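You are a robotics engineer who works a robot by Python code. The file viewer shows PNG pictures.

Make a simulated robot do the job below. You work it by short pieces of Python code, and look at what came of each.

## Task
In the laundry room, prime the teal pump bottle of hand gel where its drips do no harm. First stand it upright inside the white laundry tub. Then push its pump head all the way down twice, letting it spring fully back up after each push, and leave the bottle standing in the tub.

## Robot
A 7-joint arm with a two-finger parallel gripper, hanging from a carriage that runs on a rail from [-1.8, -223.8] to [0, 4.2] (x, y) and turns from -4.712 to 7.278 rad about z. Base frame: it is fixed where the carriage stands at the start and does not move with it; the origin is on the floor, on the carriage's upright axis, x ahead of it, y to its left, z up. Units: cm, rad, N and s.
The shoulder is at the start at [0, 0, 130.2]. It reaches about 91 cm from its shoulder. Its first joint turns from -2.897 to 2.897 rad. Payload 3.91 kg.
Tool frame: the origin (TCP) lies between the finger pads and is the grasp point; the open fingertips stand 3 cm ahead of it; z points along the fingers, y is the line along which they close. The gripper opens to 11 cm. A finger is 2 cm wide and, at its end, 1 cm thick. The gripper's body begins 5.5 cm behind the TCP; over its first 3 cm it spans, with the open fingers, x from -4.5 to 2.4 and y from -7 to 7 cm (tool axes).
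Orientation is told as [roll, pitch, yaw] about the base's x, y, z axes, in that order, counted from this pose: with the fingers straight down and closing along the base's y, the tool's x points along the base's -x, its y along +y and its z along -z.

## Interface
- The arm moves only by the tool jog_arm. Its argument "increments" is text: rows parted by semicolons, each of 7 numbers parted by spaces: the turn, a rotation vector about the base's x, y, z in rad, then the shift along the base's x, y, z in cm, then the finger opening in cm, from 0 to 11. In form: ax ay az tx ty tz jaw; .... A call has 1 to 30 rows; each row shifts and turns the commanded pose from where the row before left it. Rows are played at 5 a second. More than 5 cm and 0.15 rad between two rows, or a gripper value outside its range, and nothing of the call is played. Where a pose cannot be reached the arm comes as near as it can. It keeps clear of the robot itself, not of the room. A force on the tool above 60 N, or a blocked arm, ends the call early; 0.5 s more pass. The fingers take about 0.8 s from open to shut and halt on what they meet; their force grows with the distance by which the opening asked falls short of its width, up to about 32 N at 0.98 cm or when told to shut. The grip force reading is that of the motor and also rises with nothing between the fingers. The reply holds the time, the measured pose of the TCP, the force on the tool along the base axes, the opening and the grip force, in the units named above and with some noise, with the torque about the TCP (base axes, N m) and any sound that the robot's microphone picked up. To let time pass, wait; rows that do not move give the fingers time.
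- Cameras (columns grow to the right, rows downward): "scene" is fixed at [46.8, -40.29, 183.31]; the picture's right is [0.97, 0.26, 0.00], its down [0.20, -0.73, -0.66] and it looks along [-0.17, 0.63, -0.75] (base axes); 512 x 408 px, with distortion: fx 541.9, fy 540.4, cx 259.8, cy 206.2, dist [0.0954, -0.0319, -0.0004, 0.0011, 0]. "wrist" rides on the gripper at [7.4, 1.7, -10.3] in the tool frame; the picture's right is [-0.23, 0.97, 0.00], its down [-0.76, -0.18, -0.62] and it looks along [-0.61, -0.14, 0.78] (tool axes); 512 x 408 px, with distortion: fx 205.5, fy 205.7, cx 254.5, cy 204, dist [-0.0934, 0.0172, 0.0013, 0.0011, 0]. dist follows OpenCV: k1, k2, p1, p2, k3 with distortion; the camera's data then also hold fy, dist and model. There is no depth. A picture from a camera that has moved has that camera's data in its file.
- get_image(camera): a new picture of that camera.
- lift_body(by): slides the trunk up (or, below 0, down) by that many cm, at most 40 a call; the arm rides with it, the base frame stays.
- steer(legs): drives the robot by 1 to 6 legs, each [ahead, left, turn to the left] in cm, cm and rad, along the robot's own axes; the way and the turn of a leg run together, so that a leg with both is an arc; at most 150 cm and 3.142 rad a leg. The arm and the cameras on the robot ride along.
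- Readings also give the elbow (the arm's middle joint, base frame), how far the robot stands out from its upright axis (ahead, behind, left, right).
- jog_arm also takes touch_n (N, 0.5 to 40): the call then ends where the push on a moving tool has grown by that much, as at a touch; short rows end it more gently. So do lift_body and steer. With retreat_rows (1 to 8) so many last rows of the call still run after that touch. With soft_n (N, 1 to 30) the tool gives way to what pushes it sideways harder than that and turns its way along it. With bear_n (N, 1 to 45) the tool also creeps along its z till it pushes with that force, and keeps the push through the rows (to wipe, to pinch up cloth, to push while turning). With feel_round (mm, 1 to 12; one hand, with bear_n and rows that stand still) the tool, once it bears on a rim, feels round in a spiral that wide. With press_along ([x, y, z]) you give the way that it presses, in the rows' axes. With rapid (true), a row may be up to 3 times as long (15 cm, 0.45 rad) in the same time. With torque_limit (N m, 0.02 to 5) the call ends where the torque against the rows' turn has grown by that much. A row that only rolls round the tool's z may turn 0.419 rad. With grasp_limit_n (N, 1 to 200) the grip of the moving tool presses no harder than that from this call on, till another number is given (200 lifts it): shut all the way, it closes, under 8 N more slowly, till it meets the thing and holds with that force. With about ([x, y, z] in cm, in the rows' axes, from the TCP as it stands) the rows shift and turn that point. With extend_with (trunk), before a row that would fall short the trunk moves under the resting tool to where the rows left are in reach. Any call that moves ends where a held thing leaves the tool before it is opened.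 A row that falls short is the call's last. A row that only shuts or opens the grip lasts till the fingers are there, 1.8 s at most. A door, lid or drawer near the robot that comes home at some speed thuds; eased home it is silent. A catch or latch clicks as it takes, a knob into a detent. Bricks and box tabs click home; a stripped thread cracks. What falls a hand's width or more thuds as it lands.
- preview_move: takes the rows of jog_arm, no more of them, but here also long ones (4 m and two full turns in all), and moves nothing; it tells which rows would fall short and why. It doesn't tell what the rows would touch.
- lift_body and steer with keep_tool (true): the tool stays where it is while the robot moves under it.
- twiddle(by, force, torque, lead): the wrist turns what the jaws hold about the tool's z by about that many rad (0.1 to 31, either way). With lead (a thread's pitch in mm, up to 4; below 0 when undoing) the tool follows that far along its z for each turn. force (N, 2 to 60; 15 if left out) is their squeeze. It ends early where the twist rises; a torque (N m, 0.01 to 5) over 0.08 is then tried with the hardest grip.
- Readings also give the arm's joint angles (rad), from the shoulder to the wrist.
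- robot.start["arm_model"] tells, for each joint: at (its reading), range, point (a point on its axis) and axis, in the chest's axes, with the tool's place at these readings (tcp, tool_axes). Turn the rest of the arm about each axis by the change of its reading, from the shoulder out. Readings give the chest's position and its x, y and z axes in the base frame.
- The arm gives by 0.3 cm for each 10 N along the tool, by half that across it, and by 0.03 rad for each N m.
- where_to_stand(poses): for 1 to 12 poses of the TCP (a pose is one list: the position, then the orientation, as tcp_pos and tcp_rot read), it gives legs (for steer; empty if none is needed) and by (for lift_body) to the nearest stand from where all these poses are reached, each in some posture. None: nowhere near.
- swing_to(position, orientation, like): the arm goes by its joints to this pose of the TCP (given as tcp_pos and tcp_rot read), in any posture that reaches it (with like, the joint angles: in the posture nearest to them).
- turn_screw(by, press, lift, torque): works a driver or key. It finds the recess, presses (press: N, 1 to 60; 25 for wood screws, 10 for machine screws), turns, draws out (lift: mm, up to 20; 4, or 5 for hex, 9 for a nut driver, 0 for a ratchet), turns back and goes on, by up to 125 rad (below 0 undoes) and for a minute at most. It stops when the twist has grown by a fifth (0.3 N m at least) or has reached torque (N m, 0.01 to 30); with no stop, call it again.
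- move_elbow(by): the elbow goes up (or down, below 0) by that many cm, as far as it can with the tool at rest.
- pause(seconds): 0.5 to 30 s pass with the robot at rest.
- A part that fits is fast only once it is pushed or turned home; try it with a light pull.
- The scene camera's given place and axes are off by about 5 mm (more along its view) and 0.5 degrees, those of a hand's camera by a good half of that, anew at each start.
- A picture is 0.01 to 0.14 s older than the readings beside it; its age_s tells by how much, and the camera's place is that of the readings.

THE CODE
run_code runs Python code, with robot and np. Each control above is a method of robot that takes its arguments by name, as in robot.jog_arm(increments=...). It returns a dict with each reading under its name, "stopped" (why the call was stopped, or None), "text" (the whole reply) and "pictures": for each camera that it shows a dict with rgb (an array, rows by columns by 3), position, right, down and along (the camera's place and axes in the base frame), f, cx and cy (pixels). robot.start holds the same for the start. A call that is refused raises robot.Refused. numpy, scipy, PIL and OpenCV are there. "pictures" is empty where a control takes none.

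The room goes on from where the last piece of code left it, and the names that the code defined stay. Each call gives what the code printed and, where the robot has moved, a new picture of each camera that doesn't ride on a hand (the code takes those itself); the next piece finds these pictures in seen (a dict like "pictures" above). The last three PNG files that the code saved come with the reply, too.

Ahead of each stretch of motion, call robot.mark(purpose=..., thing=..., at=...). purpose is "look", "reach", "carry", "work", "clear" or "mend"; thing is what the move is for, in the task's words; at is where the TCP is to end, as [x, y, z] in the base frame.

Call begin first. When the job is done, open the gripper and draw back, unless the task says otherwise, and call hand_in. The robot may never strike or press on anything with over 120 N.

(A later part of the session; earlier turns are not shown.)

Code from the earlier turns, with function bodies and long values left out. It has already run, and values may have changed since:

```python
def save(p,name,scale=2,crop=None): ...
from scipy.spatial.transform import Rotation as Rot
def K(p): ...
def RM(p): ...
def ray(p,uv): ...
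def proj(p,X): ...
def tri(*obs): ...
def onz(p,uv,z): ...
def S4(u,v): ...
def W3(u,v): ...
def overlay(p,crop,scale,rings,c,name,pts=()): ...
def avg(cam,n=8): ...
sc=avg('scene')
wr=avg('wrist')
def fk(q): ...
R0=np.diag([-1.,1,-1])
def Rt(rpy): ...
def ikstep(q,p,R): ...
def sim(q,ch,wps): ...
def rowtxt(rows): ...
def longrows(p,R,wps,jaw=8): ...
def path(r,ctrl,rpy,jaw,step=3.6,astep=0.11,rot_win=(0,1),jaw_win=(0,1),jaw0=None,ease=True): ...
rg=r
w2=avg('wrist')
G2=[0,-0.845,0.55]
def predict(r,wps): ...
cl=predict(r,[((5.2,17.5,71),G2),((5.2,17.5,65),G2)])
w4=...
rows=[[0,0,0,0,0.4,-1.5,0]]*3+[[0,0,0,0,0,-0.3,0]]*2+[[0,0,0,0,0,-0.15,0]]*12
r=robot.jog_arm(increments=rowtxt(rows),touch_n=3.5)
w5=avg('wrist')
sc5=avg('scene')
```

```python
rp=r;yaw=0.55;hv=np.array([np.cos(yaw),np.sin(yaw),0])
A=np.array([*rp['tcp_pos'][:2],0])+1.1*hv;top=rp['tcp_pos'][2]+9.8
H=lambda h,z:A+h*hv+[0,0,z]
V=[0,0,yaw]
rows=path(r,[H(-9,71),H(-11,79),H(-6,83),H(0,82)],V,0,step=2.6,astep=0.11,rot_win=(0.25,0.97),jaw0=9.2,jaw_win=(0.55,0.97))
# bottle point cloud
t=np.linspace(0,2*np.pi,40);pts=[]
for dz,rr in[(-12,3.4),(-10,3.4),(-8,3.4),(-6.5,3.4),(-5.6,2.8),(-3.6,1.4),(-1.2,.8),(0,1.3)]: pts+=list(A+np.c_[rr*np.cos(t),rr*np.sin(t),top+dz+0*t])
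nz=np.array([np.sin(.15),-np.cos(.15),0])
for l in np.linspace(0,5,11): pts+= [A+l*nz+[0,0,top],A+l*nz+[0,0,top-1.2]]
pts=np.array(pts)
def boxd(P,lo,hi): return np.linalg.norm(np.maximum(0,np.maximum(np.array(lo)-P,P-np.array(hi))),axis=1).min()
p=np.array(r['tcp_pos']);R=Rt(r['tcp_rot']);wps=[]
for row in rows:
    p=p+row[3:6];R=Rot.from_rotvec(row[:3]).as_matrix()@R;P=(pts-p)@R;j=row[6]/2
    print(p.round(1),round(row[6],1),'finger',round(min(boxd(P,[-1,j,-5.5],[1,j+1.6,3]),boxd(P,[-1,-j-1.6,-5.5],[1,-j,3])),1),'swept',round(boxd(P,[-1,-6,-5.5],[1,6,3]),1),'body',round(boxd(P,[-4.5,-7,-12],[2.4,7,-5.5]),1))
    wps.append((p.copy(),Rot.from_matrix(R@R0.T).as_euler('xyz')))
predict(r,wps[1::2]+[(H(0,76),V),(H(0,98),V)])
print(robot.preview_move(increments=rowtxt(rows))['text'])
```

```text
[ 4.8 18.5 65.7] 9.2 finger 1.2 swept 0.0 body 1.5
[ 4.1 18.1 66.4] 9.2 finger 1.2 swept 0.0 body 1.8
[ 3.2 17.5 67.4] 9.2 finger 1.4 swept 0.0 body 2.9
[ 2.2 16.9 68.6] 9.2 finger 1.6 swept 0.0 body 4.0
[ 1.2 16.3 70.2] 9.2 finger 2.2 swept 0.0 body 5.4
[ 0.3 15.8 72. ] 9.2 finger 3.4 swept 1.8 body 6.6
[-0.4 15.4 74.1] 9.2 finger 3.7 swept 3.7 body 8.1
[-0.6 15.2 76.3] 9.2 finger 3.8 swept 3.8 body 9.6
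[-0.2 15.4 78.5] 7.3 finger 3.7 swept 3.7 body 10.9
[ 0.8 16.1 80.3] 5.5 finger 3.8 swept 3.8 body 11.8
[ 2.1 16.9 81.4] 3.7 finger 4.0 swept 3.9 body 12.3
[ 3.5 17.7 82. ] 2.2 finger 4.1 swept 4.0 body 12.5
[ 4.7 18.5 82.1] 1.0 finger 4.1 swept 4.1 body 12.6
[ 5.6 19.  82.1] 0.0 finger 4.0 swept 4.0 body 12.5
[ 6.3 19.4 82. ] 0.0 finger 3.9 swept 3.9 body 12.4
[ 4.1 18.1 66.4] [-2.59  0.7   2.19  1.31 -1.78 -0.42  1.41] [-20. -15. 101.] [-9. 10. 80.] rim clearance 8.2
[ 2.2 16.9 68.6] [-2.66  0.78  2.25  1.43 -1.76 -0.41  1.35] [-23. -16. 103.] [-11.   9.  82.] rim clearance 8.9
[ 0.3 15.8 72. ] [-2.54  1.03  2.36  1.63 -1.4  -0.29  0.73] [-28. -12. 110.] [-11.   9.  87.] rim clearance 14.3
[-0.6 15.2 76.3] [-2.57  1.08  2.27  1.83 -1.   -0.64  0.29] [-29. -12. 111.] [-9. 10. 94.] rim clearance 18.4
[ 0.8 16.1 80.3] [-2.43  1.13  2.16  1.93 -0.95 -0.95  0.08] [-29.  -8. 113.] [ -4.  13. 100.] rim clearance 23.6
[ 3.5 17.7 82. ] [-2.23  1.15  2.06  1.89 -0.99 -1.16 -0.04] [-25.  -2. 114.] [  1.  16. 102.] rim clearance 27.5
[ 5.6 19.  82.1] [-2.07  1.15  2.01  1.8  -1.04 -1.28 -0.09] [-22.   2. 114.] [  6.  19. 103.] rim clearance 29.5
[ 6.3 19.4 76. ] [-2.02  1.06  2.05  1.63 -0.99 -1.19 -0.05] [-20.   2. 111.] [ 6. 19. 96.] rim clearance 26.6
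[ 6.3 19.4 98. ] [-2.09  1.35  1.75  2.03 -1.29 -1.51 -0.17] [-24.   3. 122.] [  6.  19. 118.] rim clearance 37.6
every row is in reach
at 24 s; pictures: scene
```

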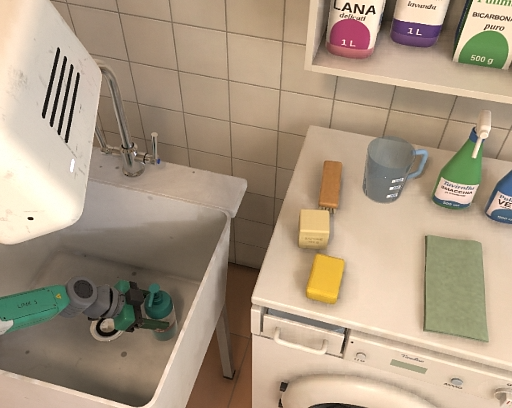

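```python
robot.mark(purpose='clear',thing='teal pump bottle of hand gel',at=r['tcp_pos'])
r1=robot.jog_arm(increments='0 0 0 0 0 0 9.2');print(r1['gripper_width'],r1['contact_force'],r1['tcp_pos'],r1['stopped'])
if r1['gripper_width']>8.8:
    robot.mark(purpose='reach',thing='pump head',at=H(0,82).tolist())
    r=robot.jog_arm(increments=rowtxt(rows));print(r['text'])
w6=avg('wrist');save(w6,'wr.png');sc6=avg('scene');save(sc6,'sc.png',4,(0,180,260,408))
rings=[(top-19.3,3.38),(top-14.8,3.38),(top-8.35,3.38),(top-3.65,1.38),(top,1.25)]
overlay(w6,(200,50,300,200),7,rings,A[:2],'b.png')
```

```text
9.23 [-0.2, -0.3, 0.6] [5.35, 18.85, 65.26] None
clock: 27.5
tcp_pos: [6.3, 19.51, 82.17]
tcp_rot: [-0.002, -0.002, 0.553]
contact_force: [0.1, 0.4, 0.6]
wrist_torque: [-0.03, 0.0, 0.01]
gripper_width: 2.82
grip_force: 0.9
joint angles: [-2.028, 1.189, 2.025, 1.772, -1.082, -1.241, -0.113]
elbow: [-21.07, 2.98, 115.44]
joints allow a turn about the tool's z of: [3.316, -3.665]
trunk travel left (down, up): [-22.3, 35.7]
robot x, y, heading: [-0.17, -21.78, 0.349]
stands out: [28.2, 18.3, 42.4, 9.5]
chest position: [-0.23, -21.74, 130.25]
chest axes: [[0.9377, 0.3475, -0.0001], [-0.3475, 0.9377, 0.0], [0.0001, 0.0, 1.0]]
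at 28 s; pictures: scene, wr.png, sc.png, b.png
```

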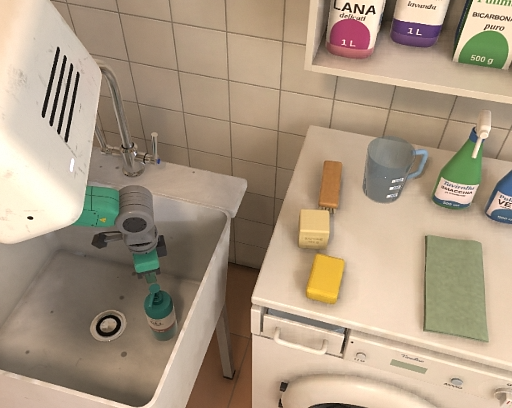

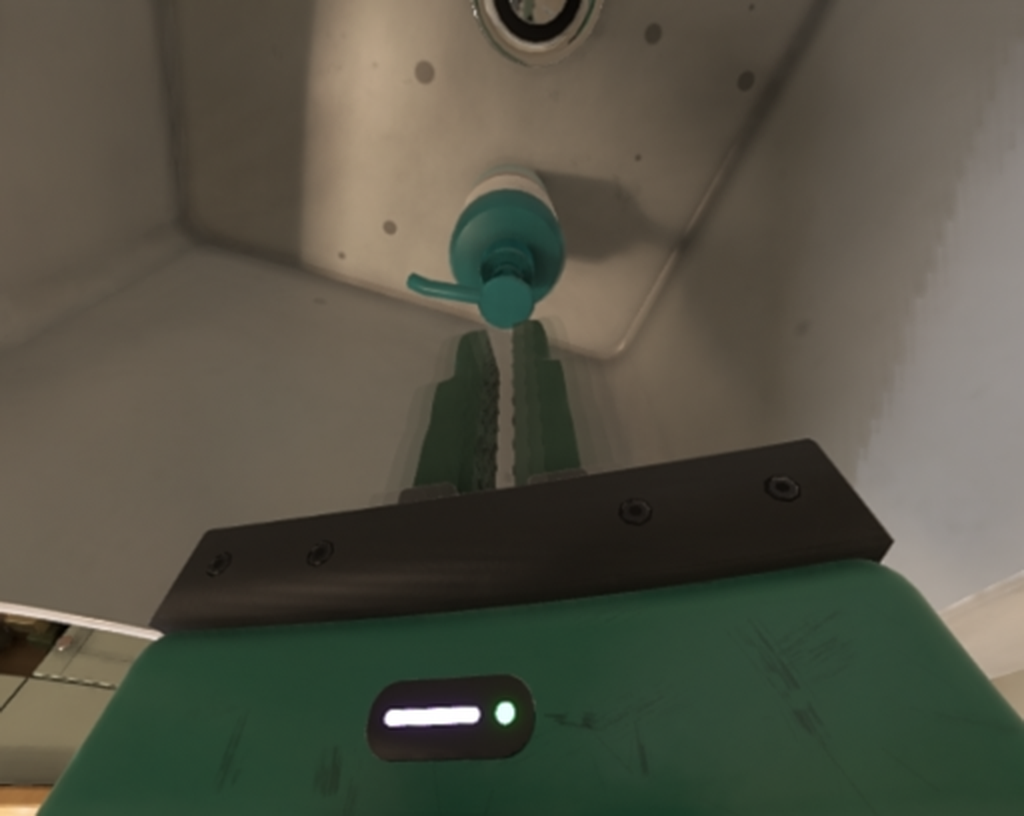

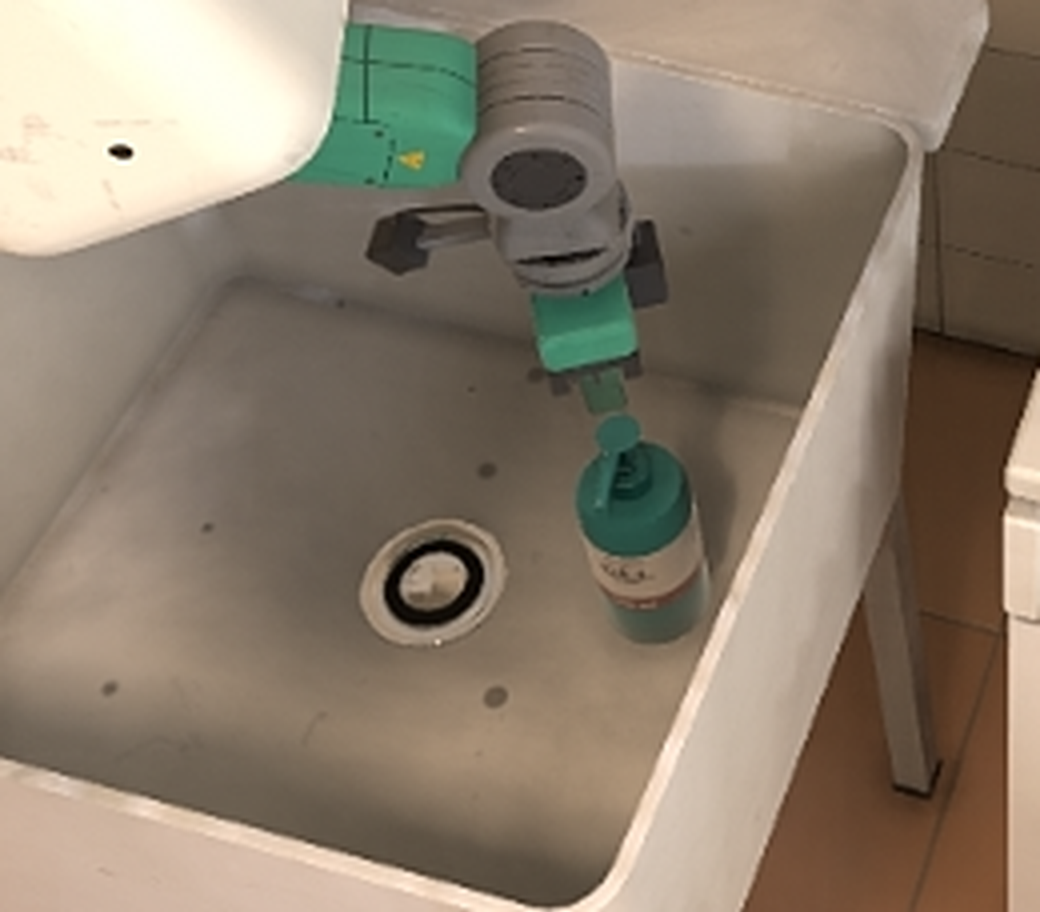

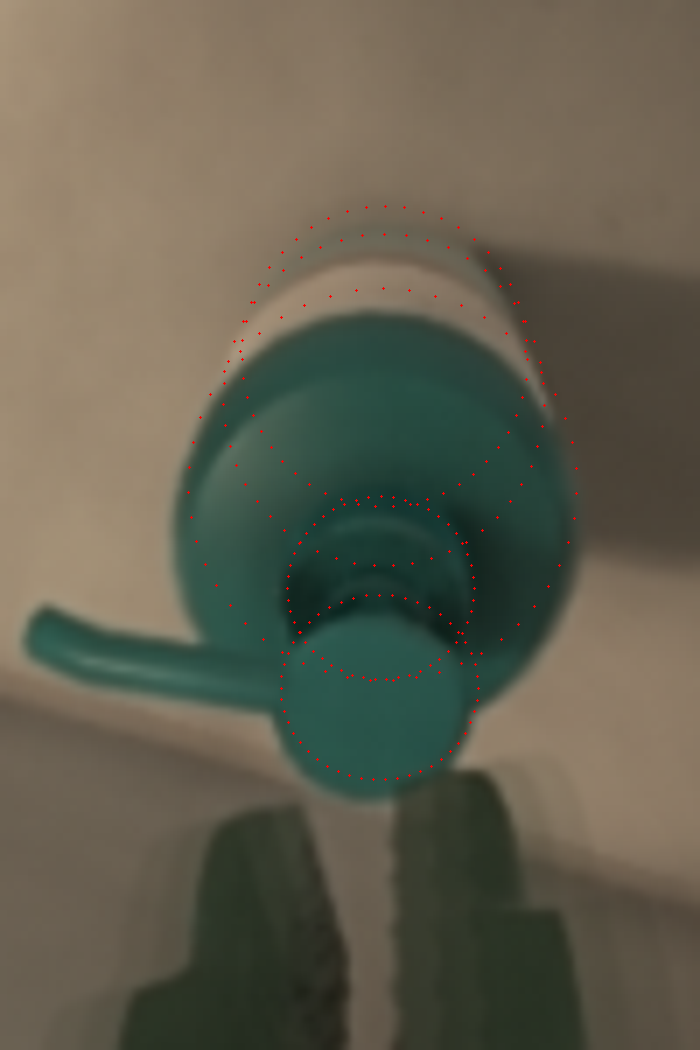

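```python
g=robot.get_image(camera='wrist');print({k:g.get(k) for k in('clock','tcp_pos','gripper_width','grip_force')})
w6=avg('wrist');sc6=avg('scene')
uv=(200+371/7-.5,50+707/7-.5)
print(tri((w6,uv),(sc6,(618/4-.5,180+432/4-.5))),onz(w6,uv,top))
Hd=onz(w6,uv,top)
p=np.array(r['tcp_pos']);R=Rt(r['tcp_rot'])
ft=[p+R@[x,y,3] for x in(-1,1) for y in(-1,0,1)]
overlay(w6,(200,70,300,220),7,rings,Hd[:2],'b.png',pts=ft)
overlay(sc6,(125,255,190,345),11,rings,Hd[:2],'c.png',pts=ft)
```

```text
{'clock': None, 'tcp_pos': None, 'gripper_width': None, 'grip_force': None}
(array([ 5.73, 19.05, 76.71]), [0.14, 0.14]) [ 6.51 19.39 75.06]
at 28 s; pictures: b.png, c.png
```

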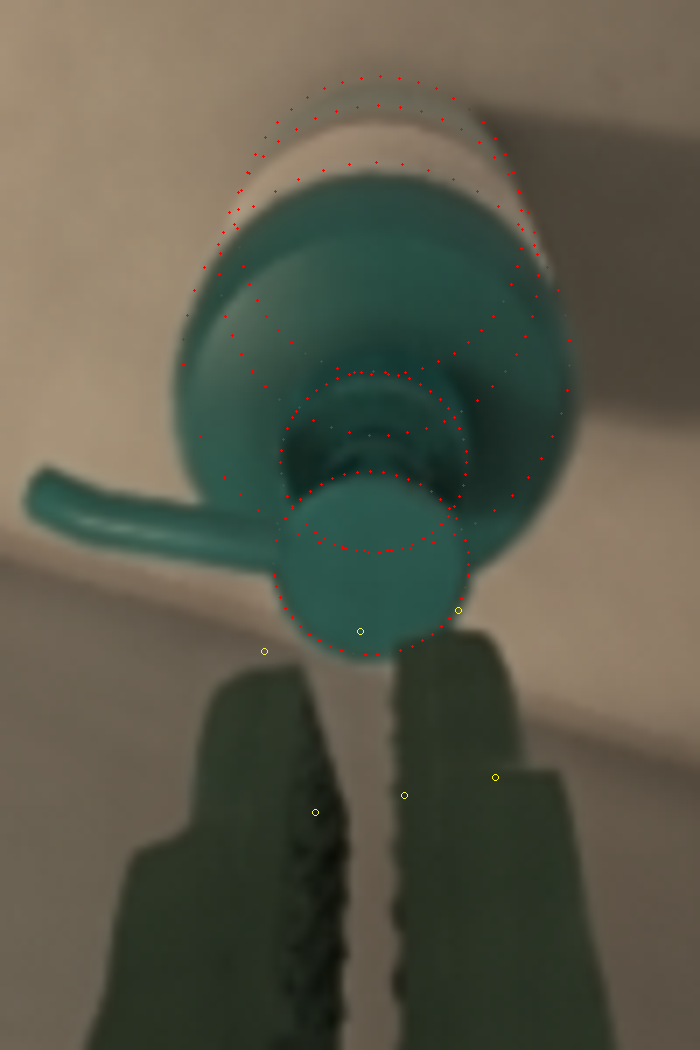

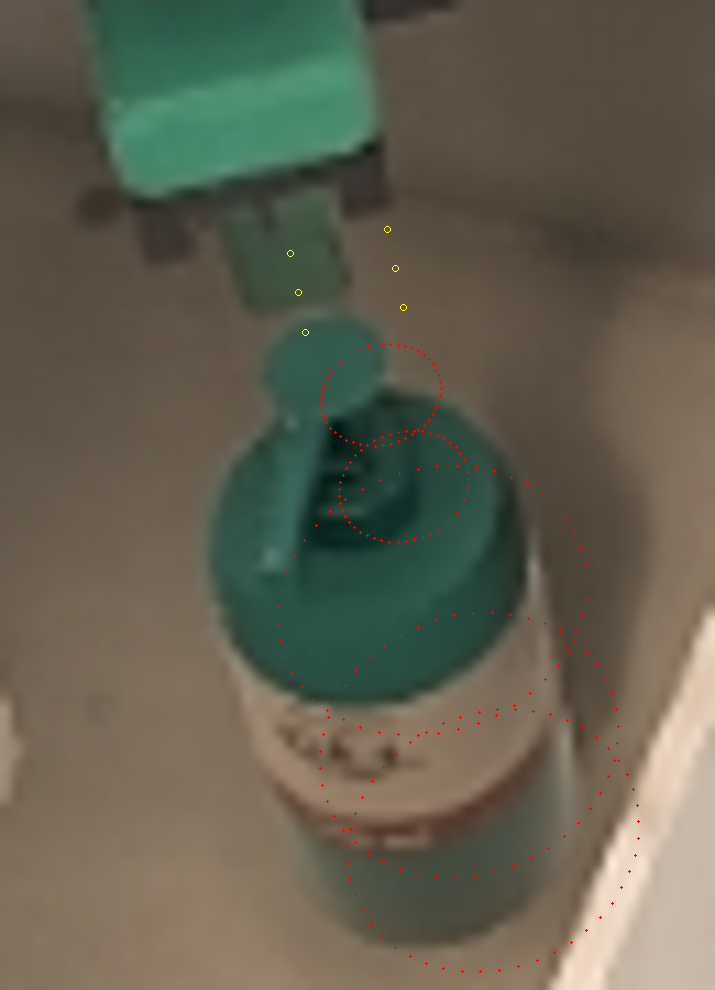

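```python
dx,dy=6.45-r['tcp_pos'][0],19.4-r['tcp_pos'][1]
rows=[[0,0,0,dx/3,dy/3,-1.1,0]]*3+[[0,0,0,0,0,-0.15,0]]*10
robot.mark(purpose='reach',thing='pump head',at=[6.45,19.4,78.0])
r=robot.jog_arm(increments=rowtxt(rows),touch_n=2.5);print(r['text'])
rc=r
w7=avg('wrist');save(w7,'b.png',7,(190,80,310,230));sc7=avg('scene');save(sc7,'c.png',11,(125,255,190,345))
```

```text
clock: 31.9
tcp_pos: [6.37, 19.28, 77.76]
tcp_rot: [-0.003, -0.002, 0.553]
contact_force: [1.4, -0.7, 2.1]
wrist_torque: [0.01, -0.02, -0.01]
gripper_width: 0.02
grip_force: 0.1
joint angles: [-2.009, 1.122, 2.065, 1.677, -1.031, -1.183, -0.087]
elbow: [-20.03, 2.41, 112.96]
joints allow a turn about the tool's z of: [3.316, -3.665]
trunk travel left (down, up): [-22.4, 35.6]
robot x, y, heading: [-0.17, -21.78, 0.349]
stands out: [28.2, 17.6, 42.2, 9.5]
chest position: [-0.23, -21.73, 130.25]
chest axes: [[0.9377, 0.3475, 0.0], [-0.3475, 0.9377, 0.0], [0.0, 0.0, 1.0]]
stopped in row 13: the force on the tool changed by as much as was asked; the commanded pose now lies on the row's line, as far along as the tool got
at 32 s; pictures: scene, b.png, c.png
```

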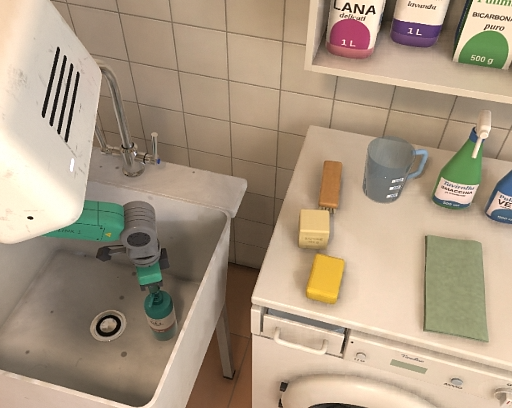

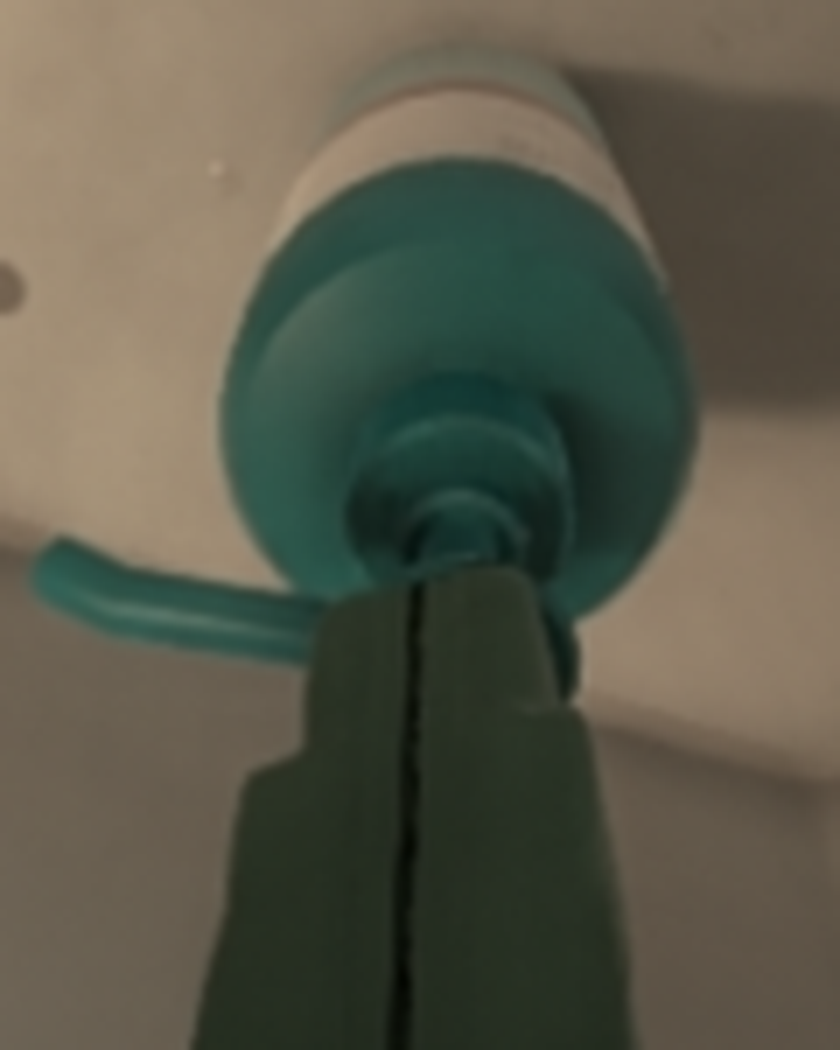

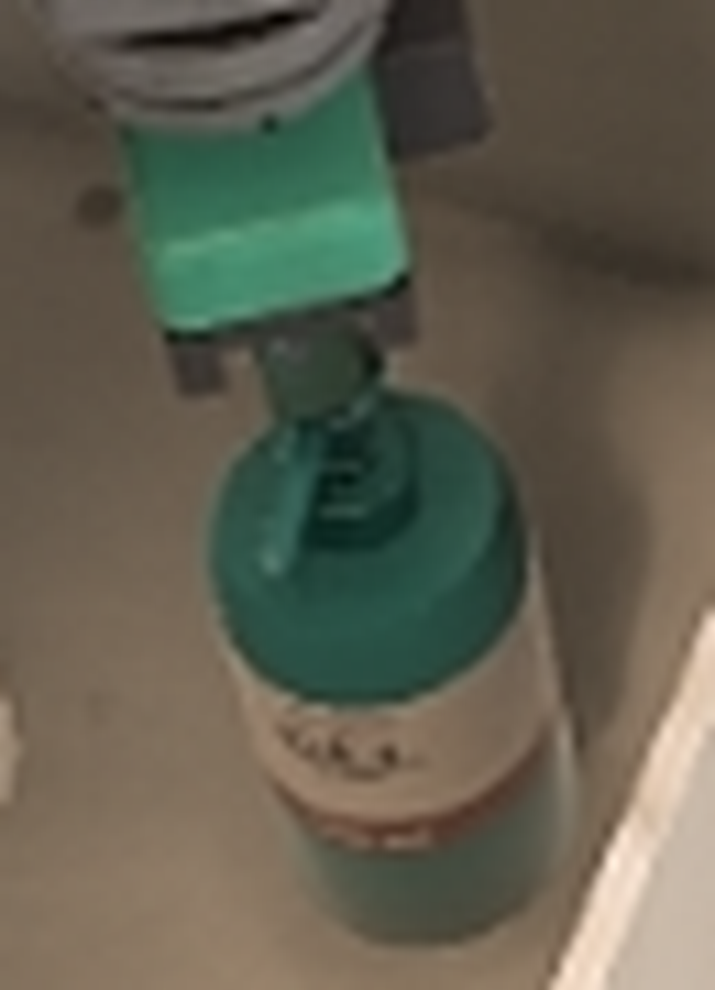

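```python
robot.mark(purpose='work',thing='pump head, first push',at=[6.4,19.35,76.2])
r=robot.jog_arm(increments=rowtxt([[0,0,0,0,0,-0.22,0]]*10+[[0,0,0,0,0,0,0]]*2),touch_n=28);print(r['text'])
rd1=r
w8=avg('wrist',4);save(w8,'b.png',7,(190,80,310,230));sc8=avg('scene',4);save(sc8,'c.png',11,(125,255,190,345))
```

```text
clock: 34.9
tcp_pos: [6.31, 19.37, 76.84]
tcp_rot: [-0.004, 0.003, 0.551]
contact_force: [-1.1, -1.9, 7.5]
mean force: [-2.36, -6.06, 29.75]
wrist_torque: [-0.1, 0.01, 0.01]
gripper_width: 0.02
grip_force: 0.1
joint angles: [-2.004, 1.105, 2.068, 1.651, -1.025, -1.173, -0.079]
elbow: [-19.61, 2.51, 112.48]
joints allow a turn about the tool's z of: [3.316, -3.665]
trunk travel left (down, up): [-22.4, 35.6]
robot x, y, heading: [-0.17, -21.78, 0.349]
stands out: [28.2, 17.3, 42.2, 9.5]
chest position: [-0.24, -21.73, 130.24]
chest axes: [[0.9377, 0.3475, -0.0001], [-0.3475, 0.9377, 0.0001], [0.0001, -0.0001, 1.0]]
stopped in row 12: the force on the tool changed by as much as was asked; the commanded pose now lies on the row's line, as far along as the tool got
at 35 s; pictures: scene, b.png, c.png
```

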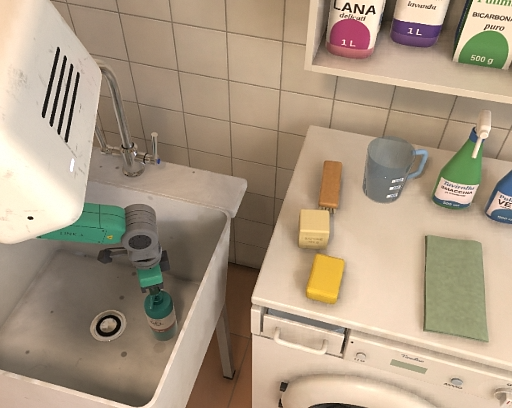

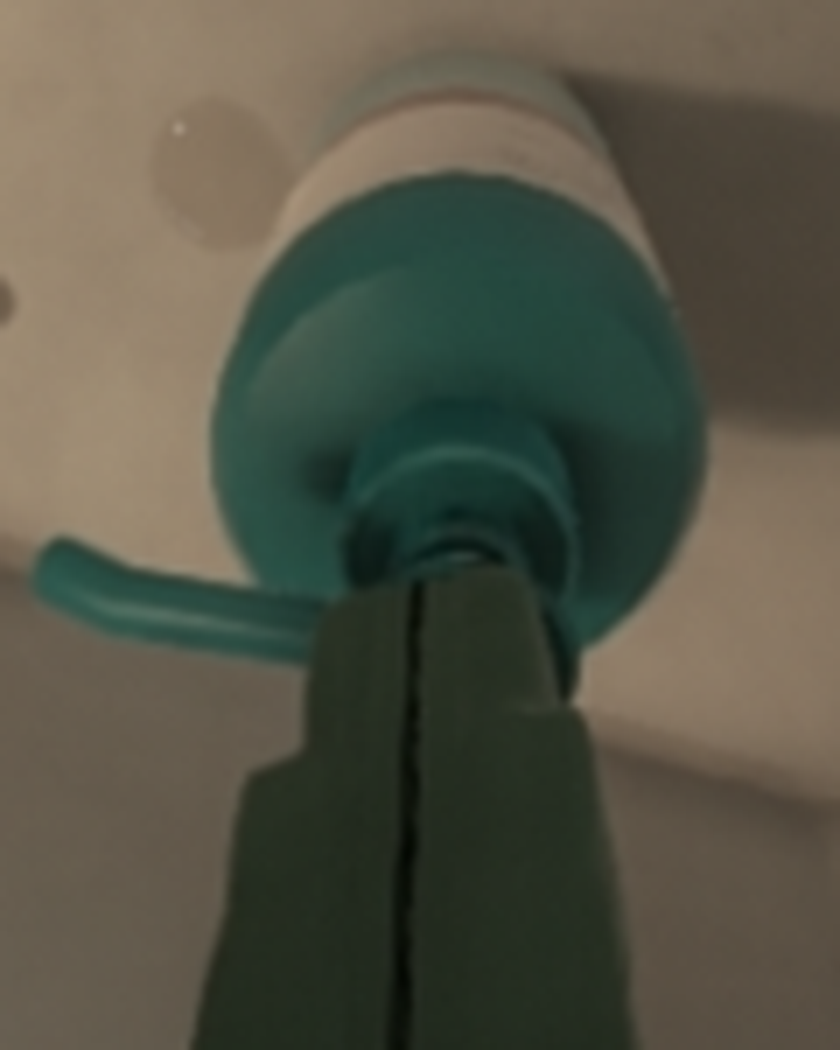

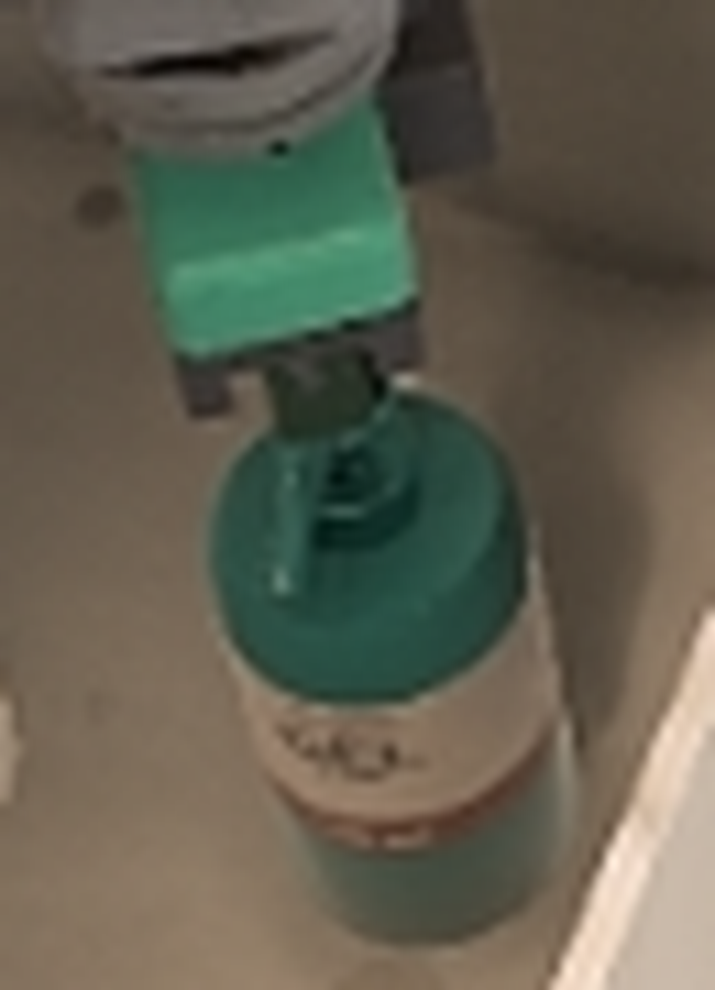

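```python
robot.mark(purpose='work',thing='pump head, let it spring back',at=[6.4,19.4,79.0])
r=robot.jog_arm(increments=rowtxt([[0,0,0,0,0,0.55,0]]*3+[[0,0,0,0.08,0.05,0.7,0]]+[[0,0,0,0,0,0,0]]*3));print(r['text'])
w9=avg('wrist',4);sc9=avg('scene',6)
tip=onz(w6,(200+45/7-.5,70+467/7-.5),top-1.1);print('tip at rest',tip)
overlay(w9,(190,80,310,230),7,rings[-1:],Hd[:2],'b.png',pts=[tip,tip-[0,0,.5]])
im=np.hstack([q['rgb'][275:325,135:180] for q in(sc6,sc8,sc9)]);save({'rgb':im},'c.png',10)
```

```text
clock: 36.4
tcp_pos: [6.28, 19.46, 78.87]
tcp_rot: [-0.003, 0.0, 0.552]
contact_force: [0.2, 0.4, 0.5]
mean force: [0.17, -0.1, 0.03]
wrist_torque: [-0.02, -0.02, -0.03]
gripper_width: 0.02
grip_force: 0.1
joint angles: [-2.018, 1.133, 2.049, 1.703, -1.038, -1.206, -0.093]
elbow: [-20.28, 2.56, 113.66]
joints allow a turn about the tool's z of: [3.316, -3.665]
trunk travel left (down, up): [-22.4, 35.6]
robot x, y, heading: [-0.17, -21.78, 0.349]
stands out: [28.2, 17.8, 42.2, 9.5]
chest position: [-0.23, -21.74, 130.25]
chest axes: [[0.9377, 0.3475, 0.0], [-0.3475, 0.9377, 0.0], [0.0, 0.0, 1.0]]
tip at rest [ 6.97 15.03 73.96]
at 36 s; pictures: scene, b.png, c.png
```

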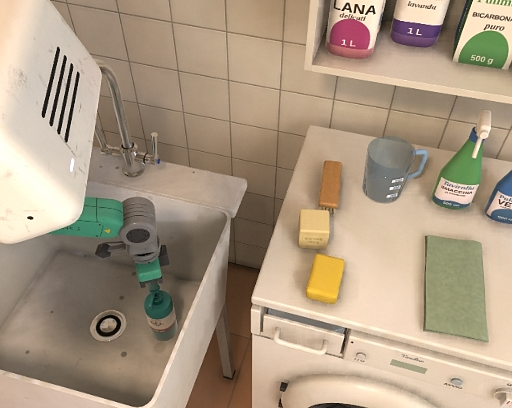

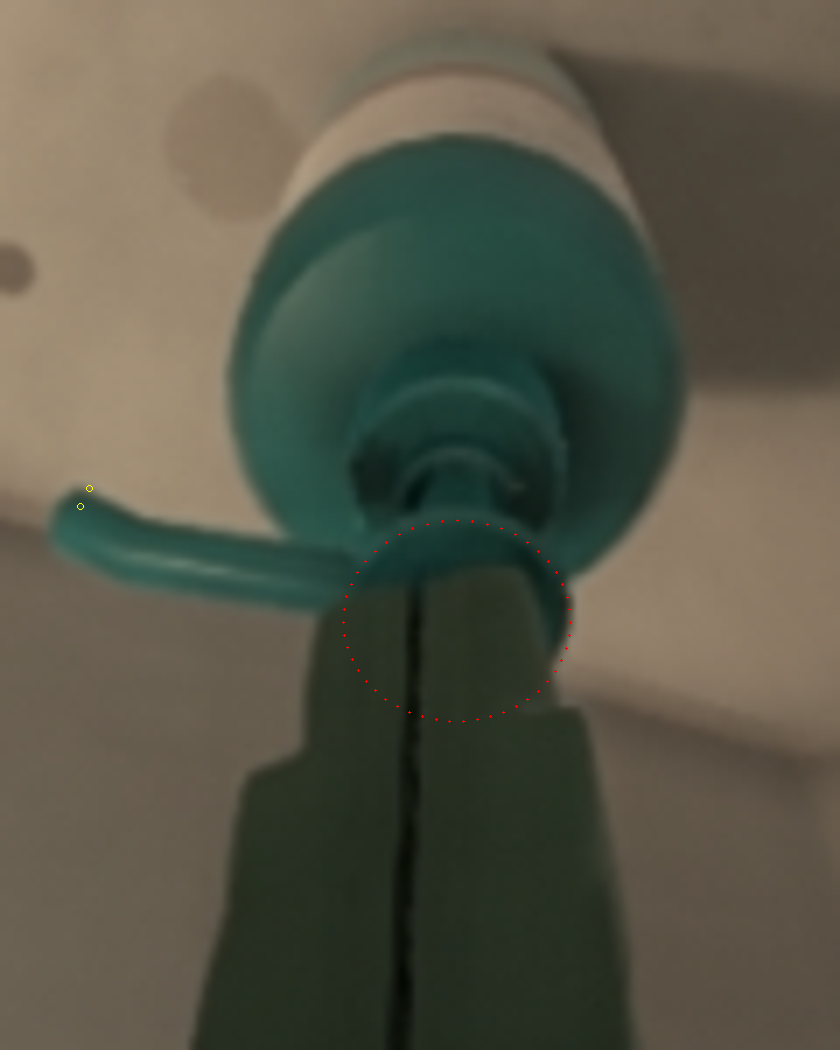

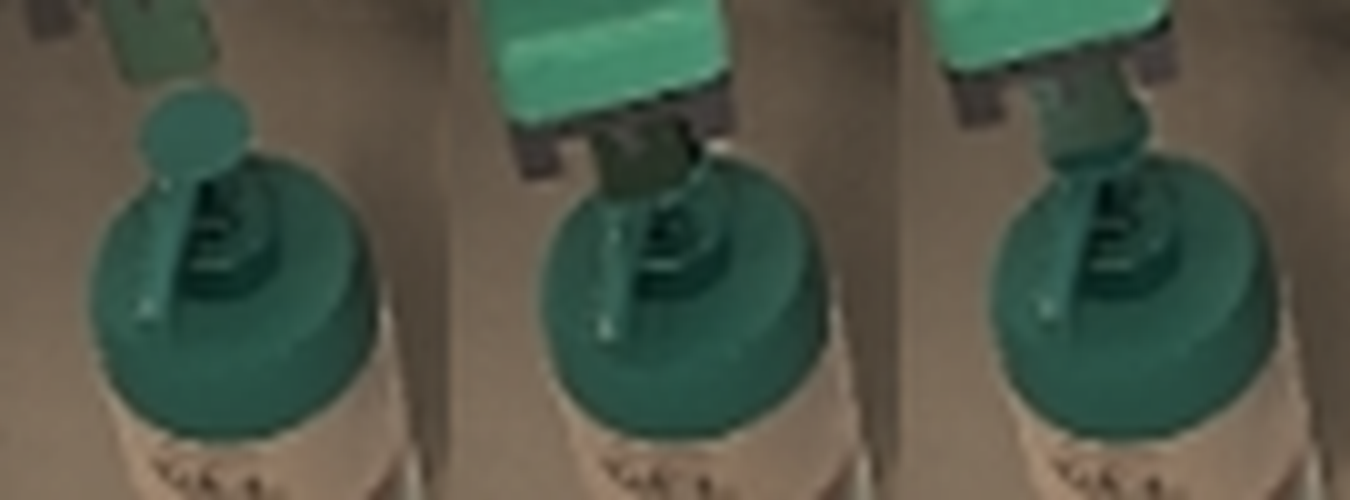

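```python
robot.mark(purpose='work',thing='pump head, second push',at=[6.35,19.45,76.5])
r=robot.jog_arm(increments=rowtxt([[0,0,0,0.03,0,-0.35,0]]*2+[[0,0,0,0,0,-0.28,0]]*9+[[0,0,0,0,0,0,0]]*2),touch_n=38);print(r['text'])
w10=avg('wrist',2);sc10=avg('scene',3);save(w10,'b.png',7,(190,80,310,230))
im=np.hstack([q['rgb'][275:325,135:180] for q in(sc6,sc8,sc10)]);save({'rgb':im},'c.png',10)
```

```text
clock: 39.2
tcp_pos: [6.48, 19.47, 76.6]
tcp_rot: [-0.003, 0.0, 0.552]
contact_force: [-0.5, -3.6, 26.3]
mean force: [0.01, -3.82, 25.33]
wrist_torque: [-0.16, 0.03, 0.01]
gripper_width: 0.02
grip_force: 0.1
joint angles: [-2.0, 1.094, 2.065, 1.639, -1.019, -1.173, -0.072]
elbow: [-19.57, 2.3, 112.21]
joints allow a turn about the tool's z of: [3.316, -3.665]
trunk travel left (down, up): [-22.4, 35.6]
robot x, y, heading: [-0.17, -21.78, 0.349]
stands out: [28.3, 17.1, 42.3, 9.5]
chest position: [-0.21, -21.69, 130.27]
chest axes: [[0.9377, 0.3475, 0.0004], [-0.3475, 0.9377, 0.0005], [-0.0002, -0.0006, 1.0]]
at 39 s; pictures: scene, b.png, c.png
```

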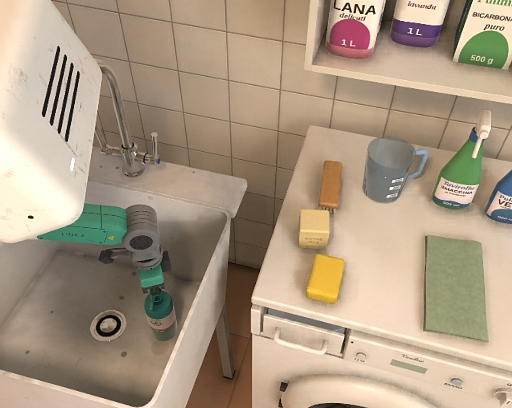

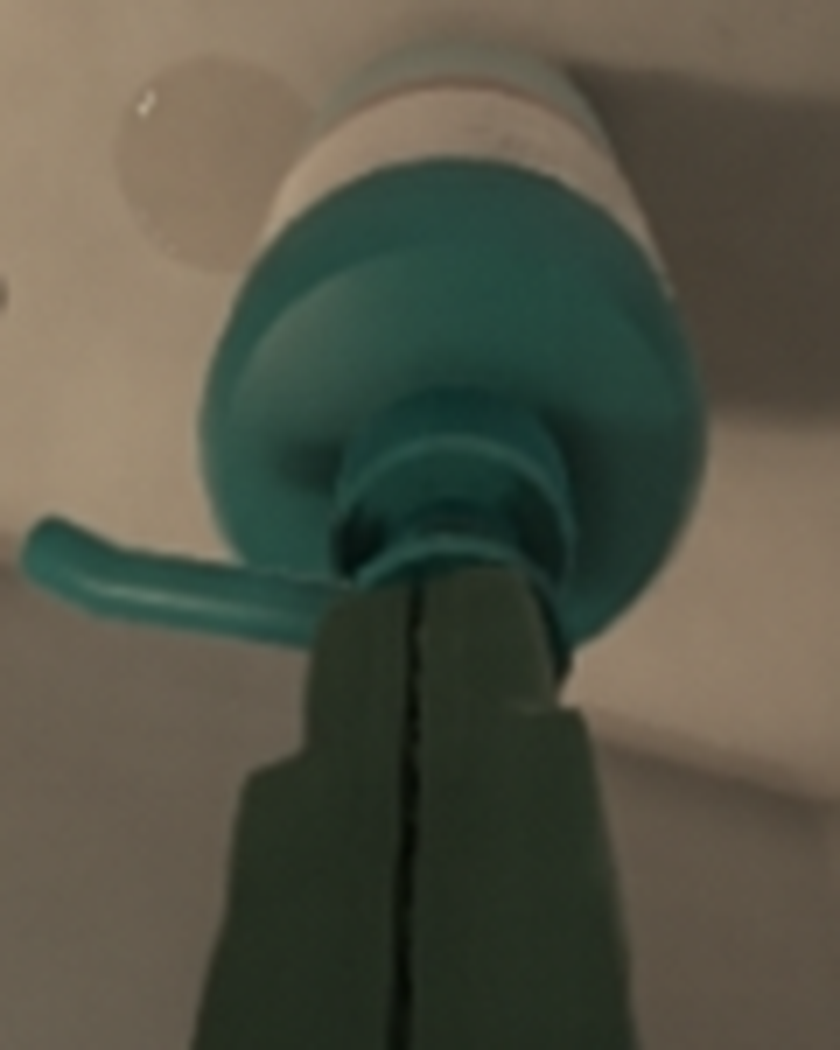

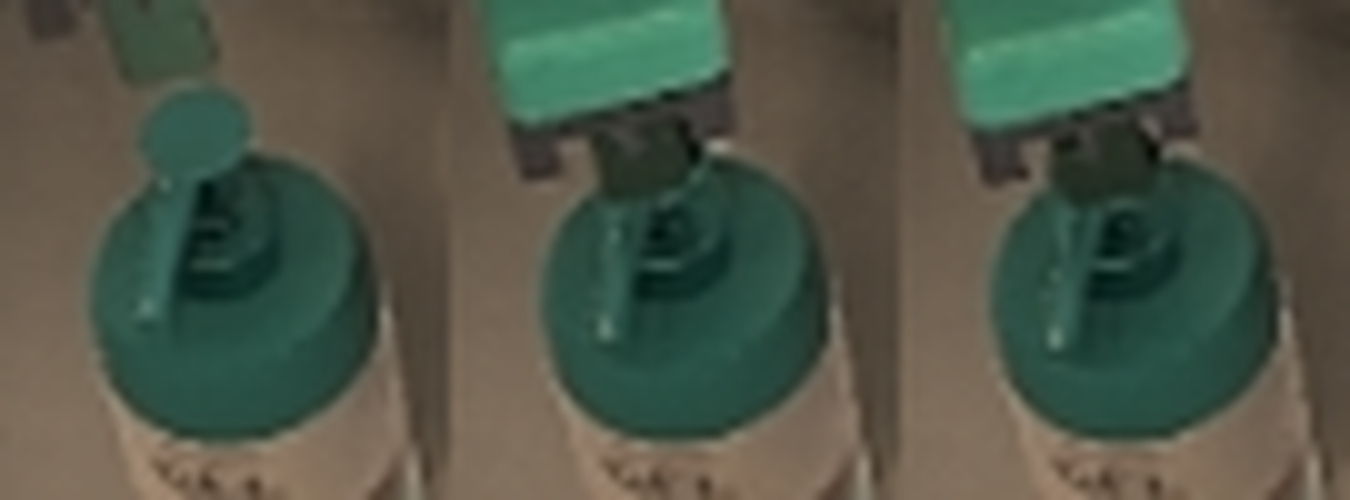

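```python
rr=dict(r);rr['tcp_pos']=[6.45,19.47,79.0]
up=path(rr,[(6.45,19.47,88),(8.5,16,96)],V,11,step=3.0,jaw0=0,jaw_win=(0.12,0.7))
rows=np.r_[[[0,0,0,0,0,z,0] for z in(0.6,0.6,0.6,0.7,0.85)],up]
predict(r,[((8.5,16,96),V)]);print(robot.preview_move(increments=rowtxt(rows))['text'])
robot.mark(purpose='clear',thing='teal pump bottle of hand gel',at=[8.5,16,96])
r=robot.jog_arm(increments=rowtxt(rows));print(r['text'])
w11=avg('wrist',4);sc11=avg('scene',6);save(w11,'wr.png');save(sc11,'sc.png')
im=np.hstack([q['rgb'][275:345,135:185] for q in(sc6,sc11)]);save({'rgb':im},'c.png',10)
```

```text
[ 8.5 16.  96. ] [-2.07  1.33  1.83  2.11 -1.23 -1.48 -0.29] [-24.   4. 121.] [  8.  16. 117.] rim clearance 37.1
every row is in reach
clock: 42.3
tcp_pos: [8.57, 15.99, 96.1]
tcp_rot: [-0.001, 0.0, 0.554]
contact_force: [1.1, -0.1, -0.3]
wrist_torque: [-0.01, 0.01, -0.01]
gripper_width: 10.98
grip_force: 0.1
joint angles: [-2.061, 1.339, 1.829, 2.108, -1.237, -1.475, -0.293]
elbow: [-24.05, 3.81, 121.29]
joints allow a turn about the tool's z of: [3.316, -2.967]
trunk travel left (down, up): [-22.4, 35.6]
robot x, y, heading: [-0.17, -21.78, 0.349]
stands out: [28.2, 19.5, 40.6, 9.6]
chest position: [-0.08, -21.69, 130.23]
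chest axes: [[0.9377, 0.3475, 0.0], [-0.3475, 0.9377, 0.0], [0.0, 0.0, 1.0]]
at 42 s; pictures: scene, wr.png, sc.png, c.png
```

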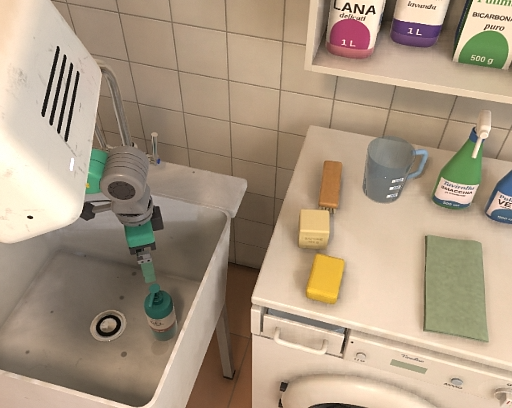

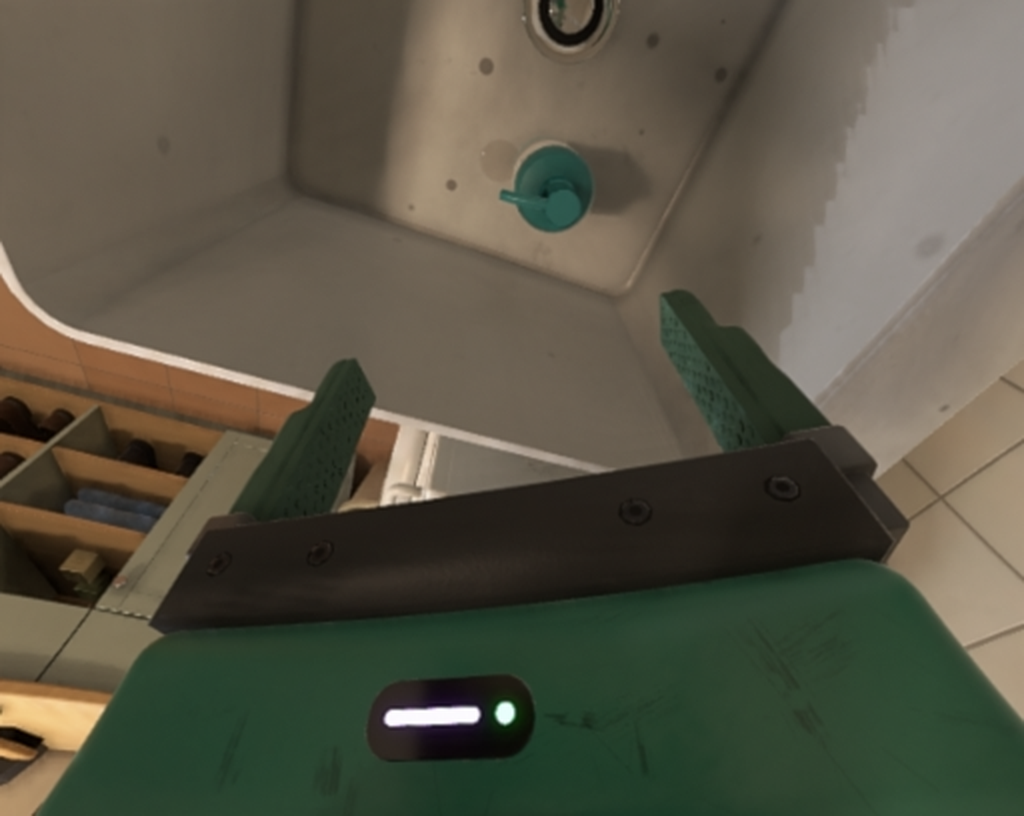

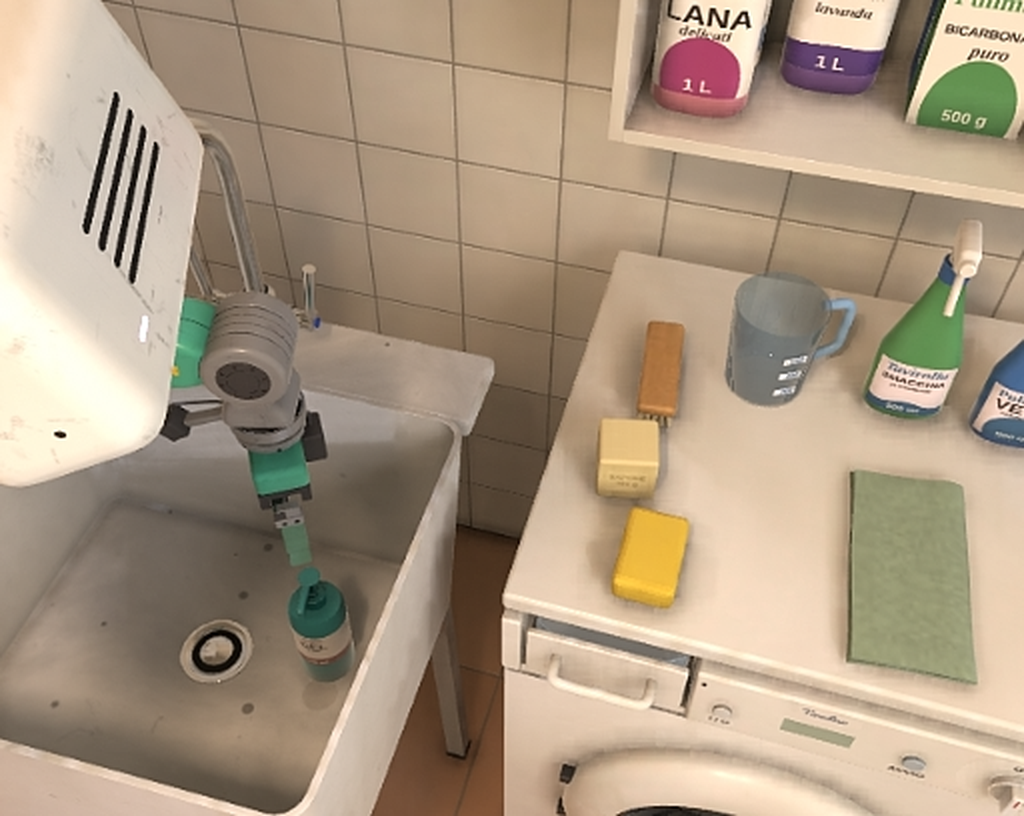

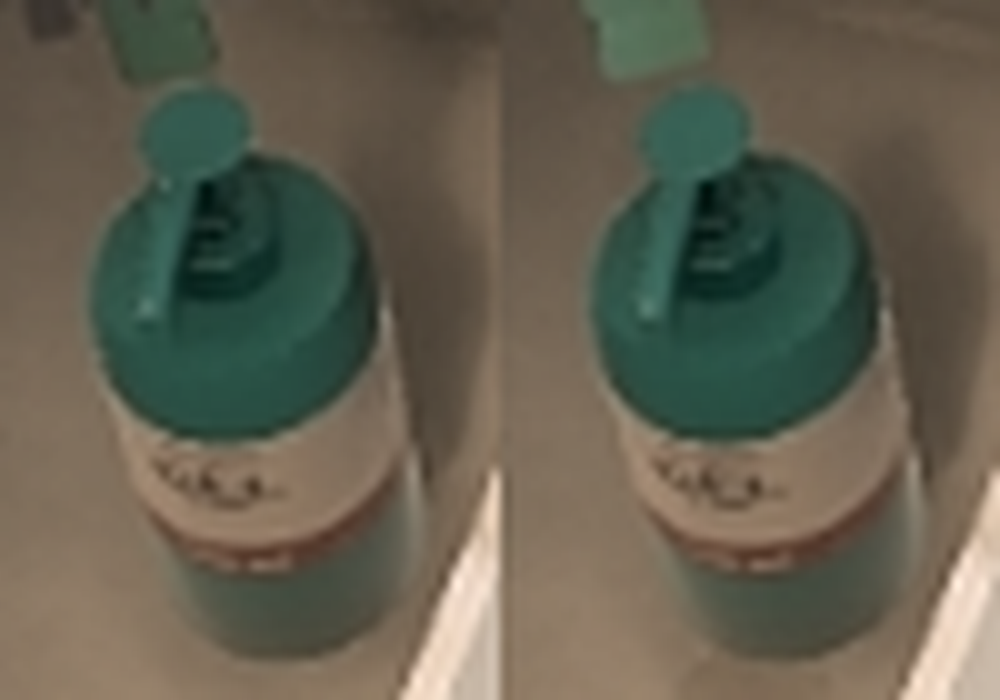

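Request:
hand_in()

```text
Handed in.
```

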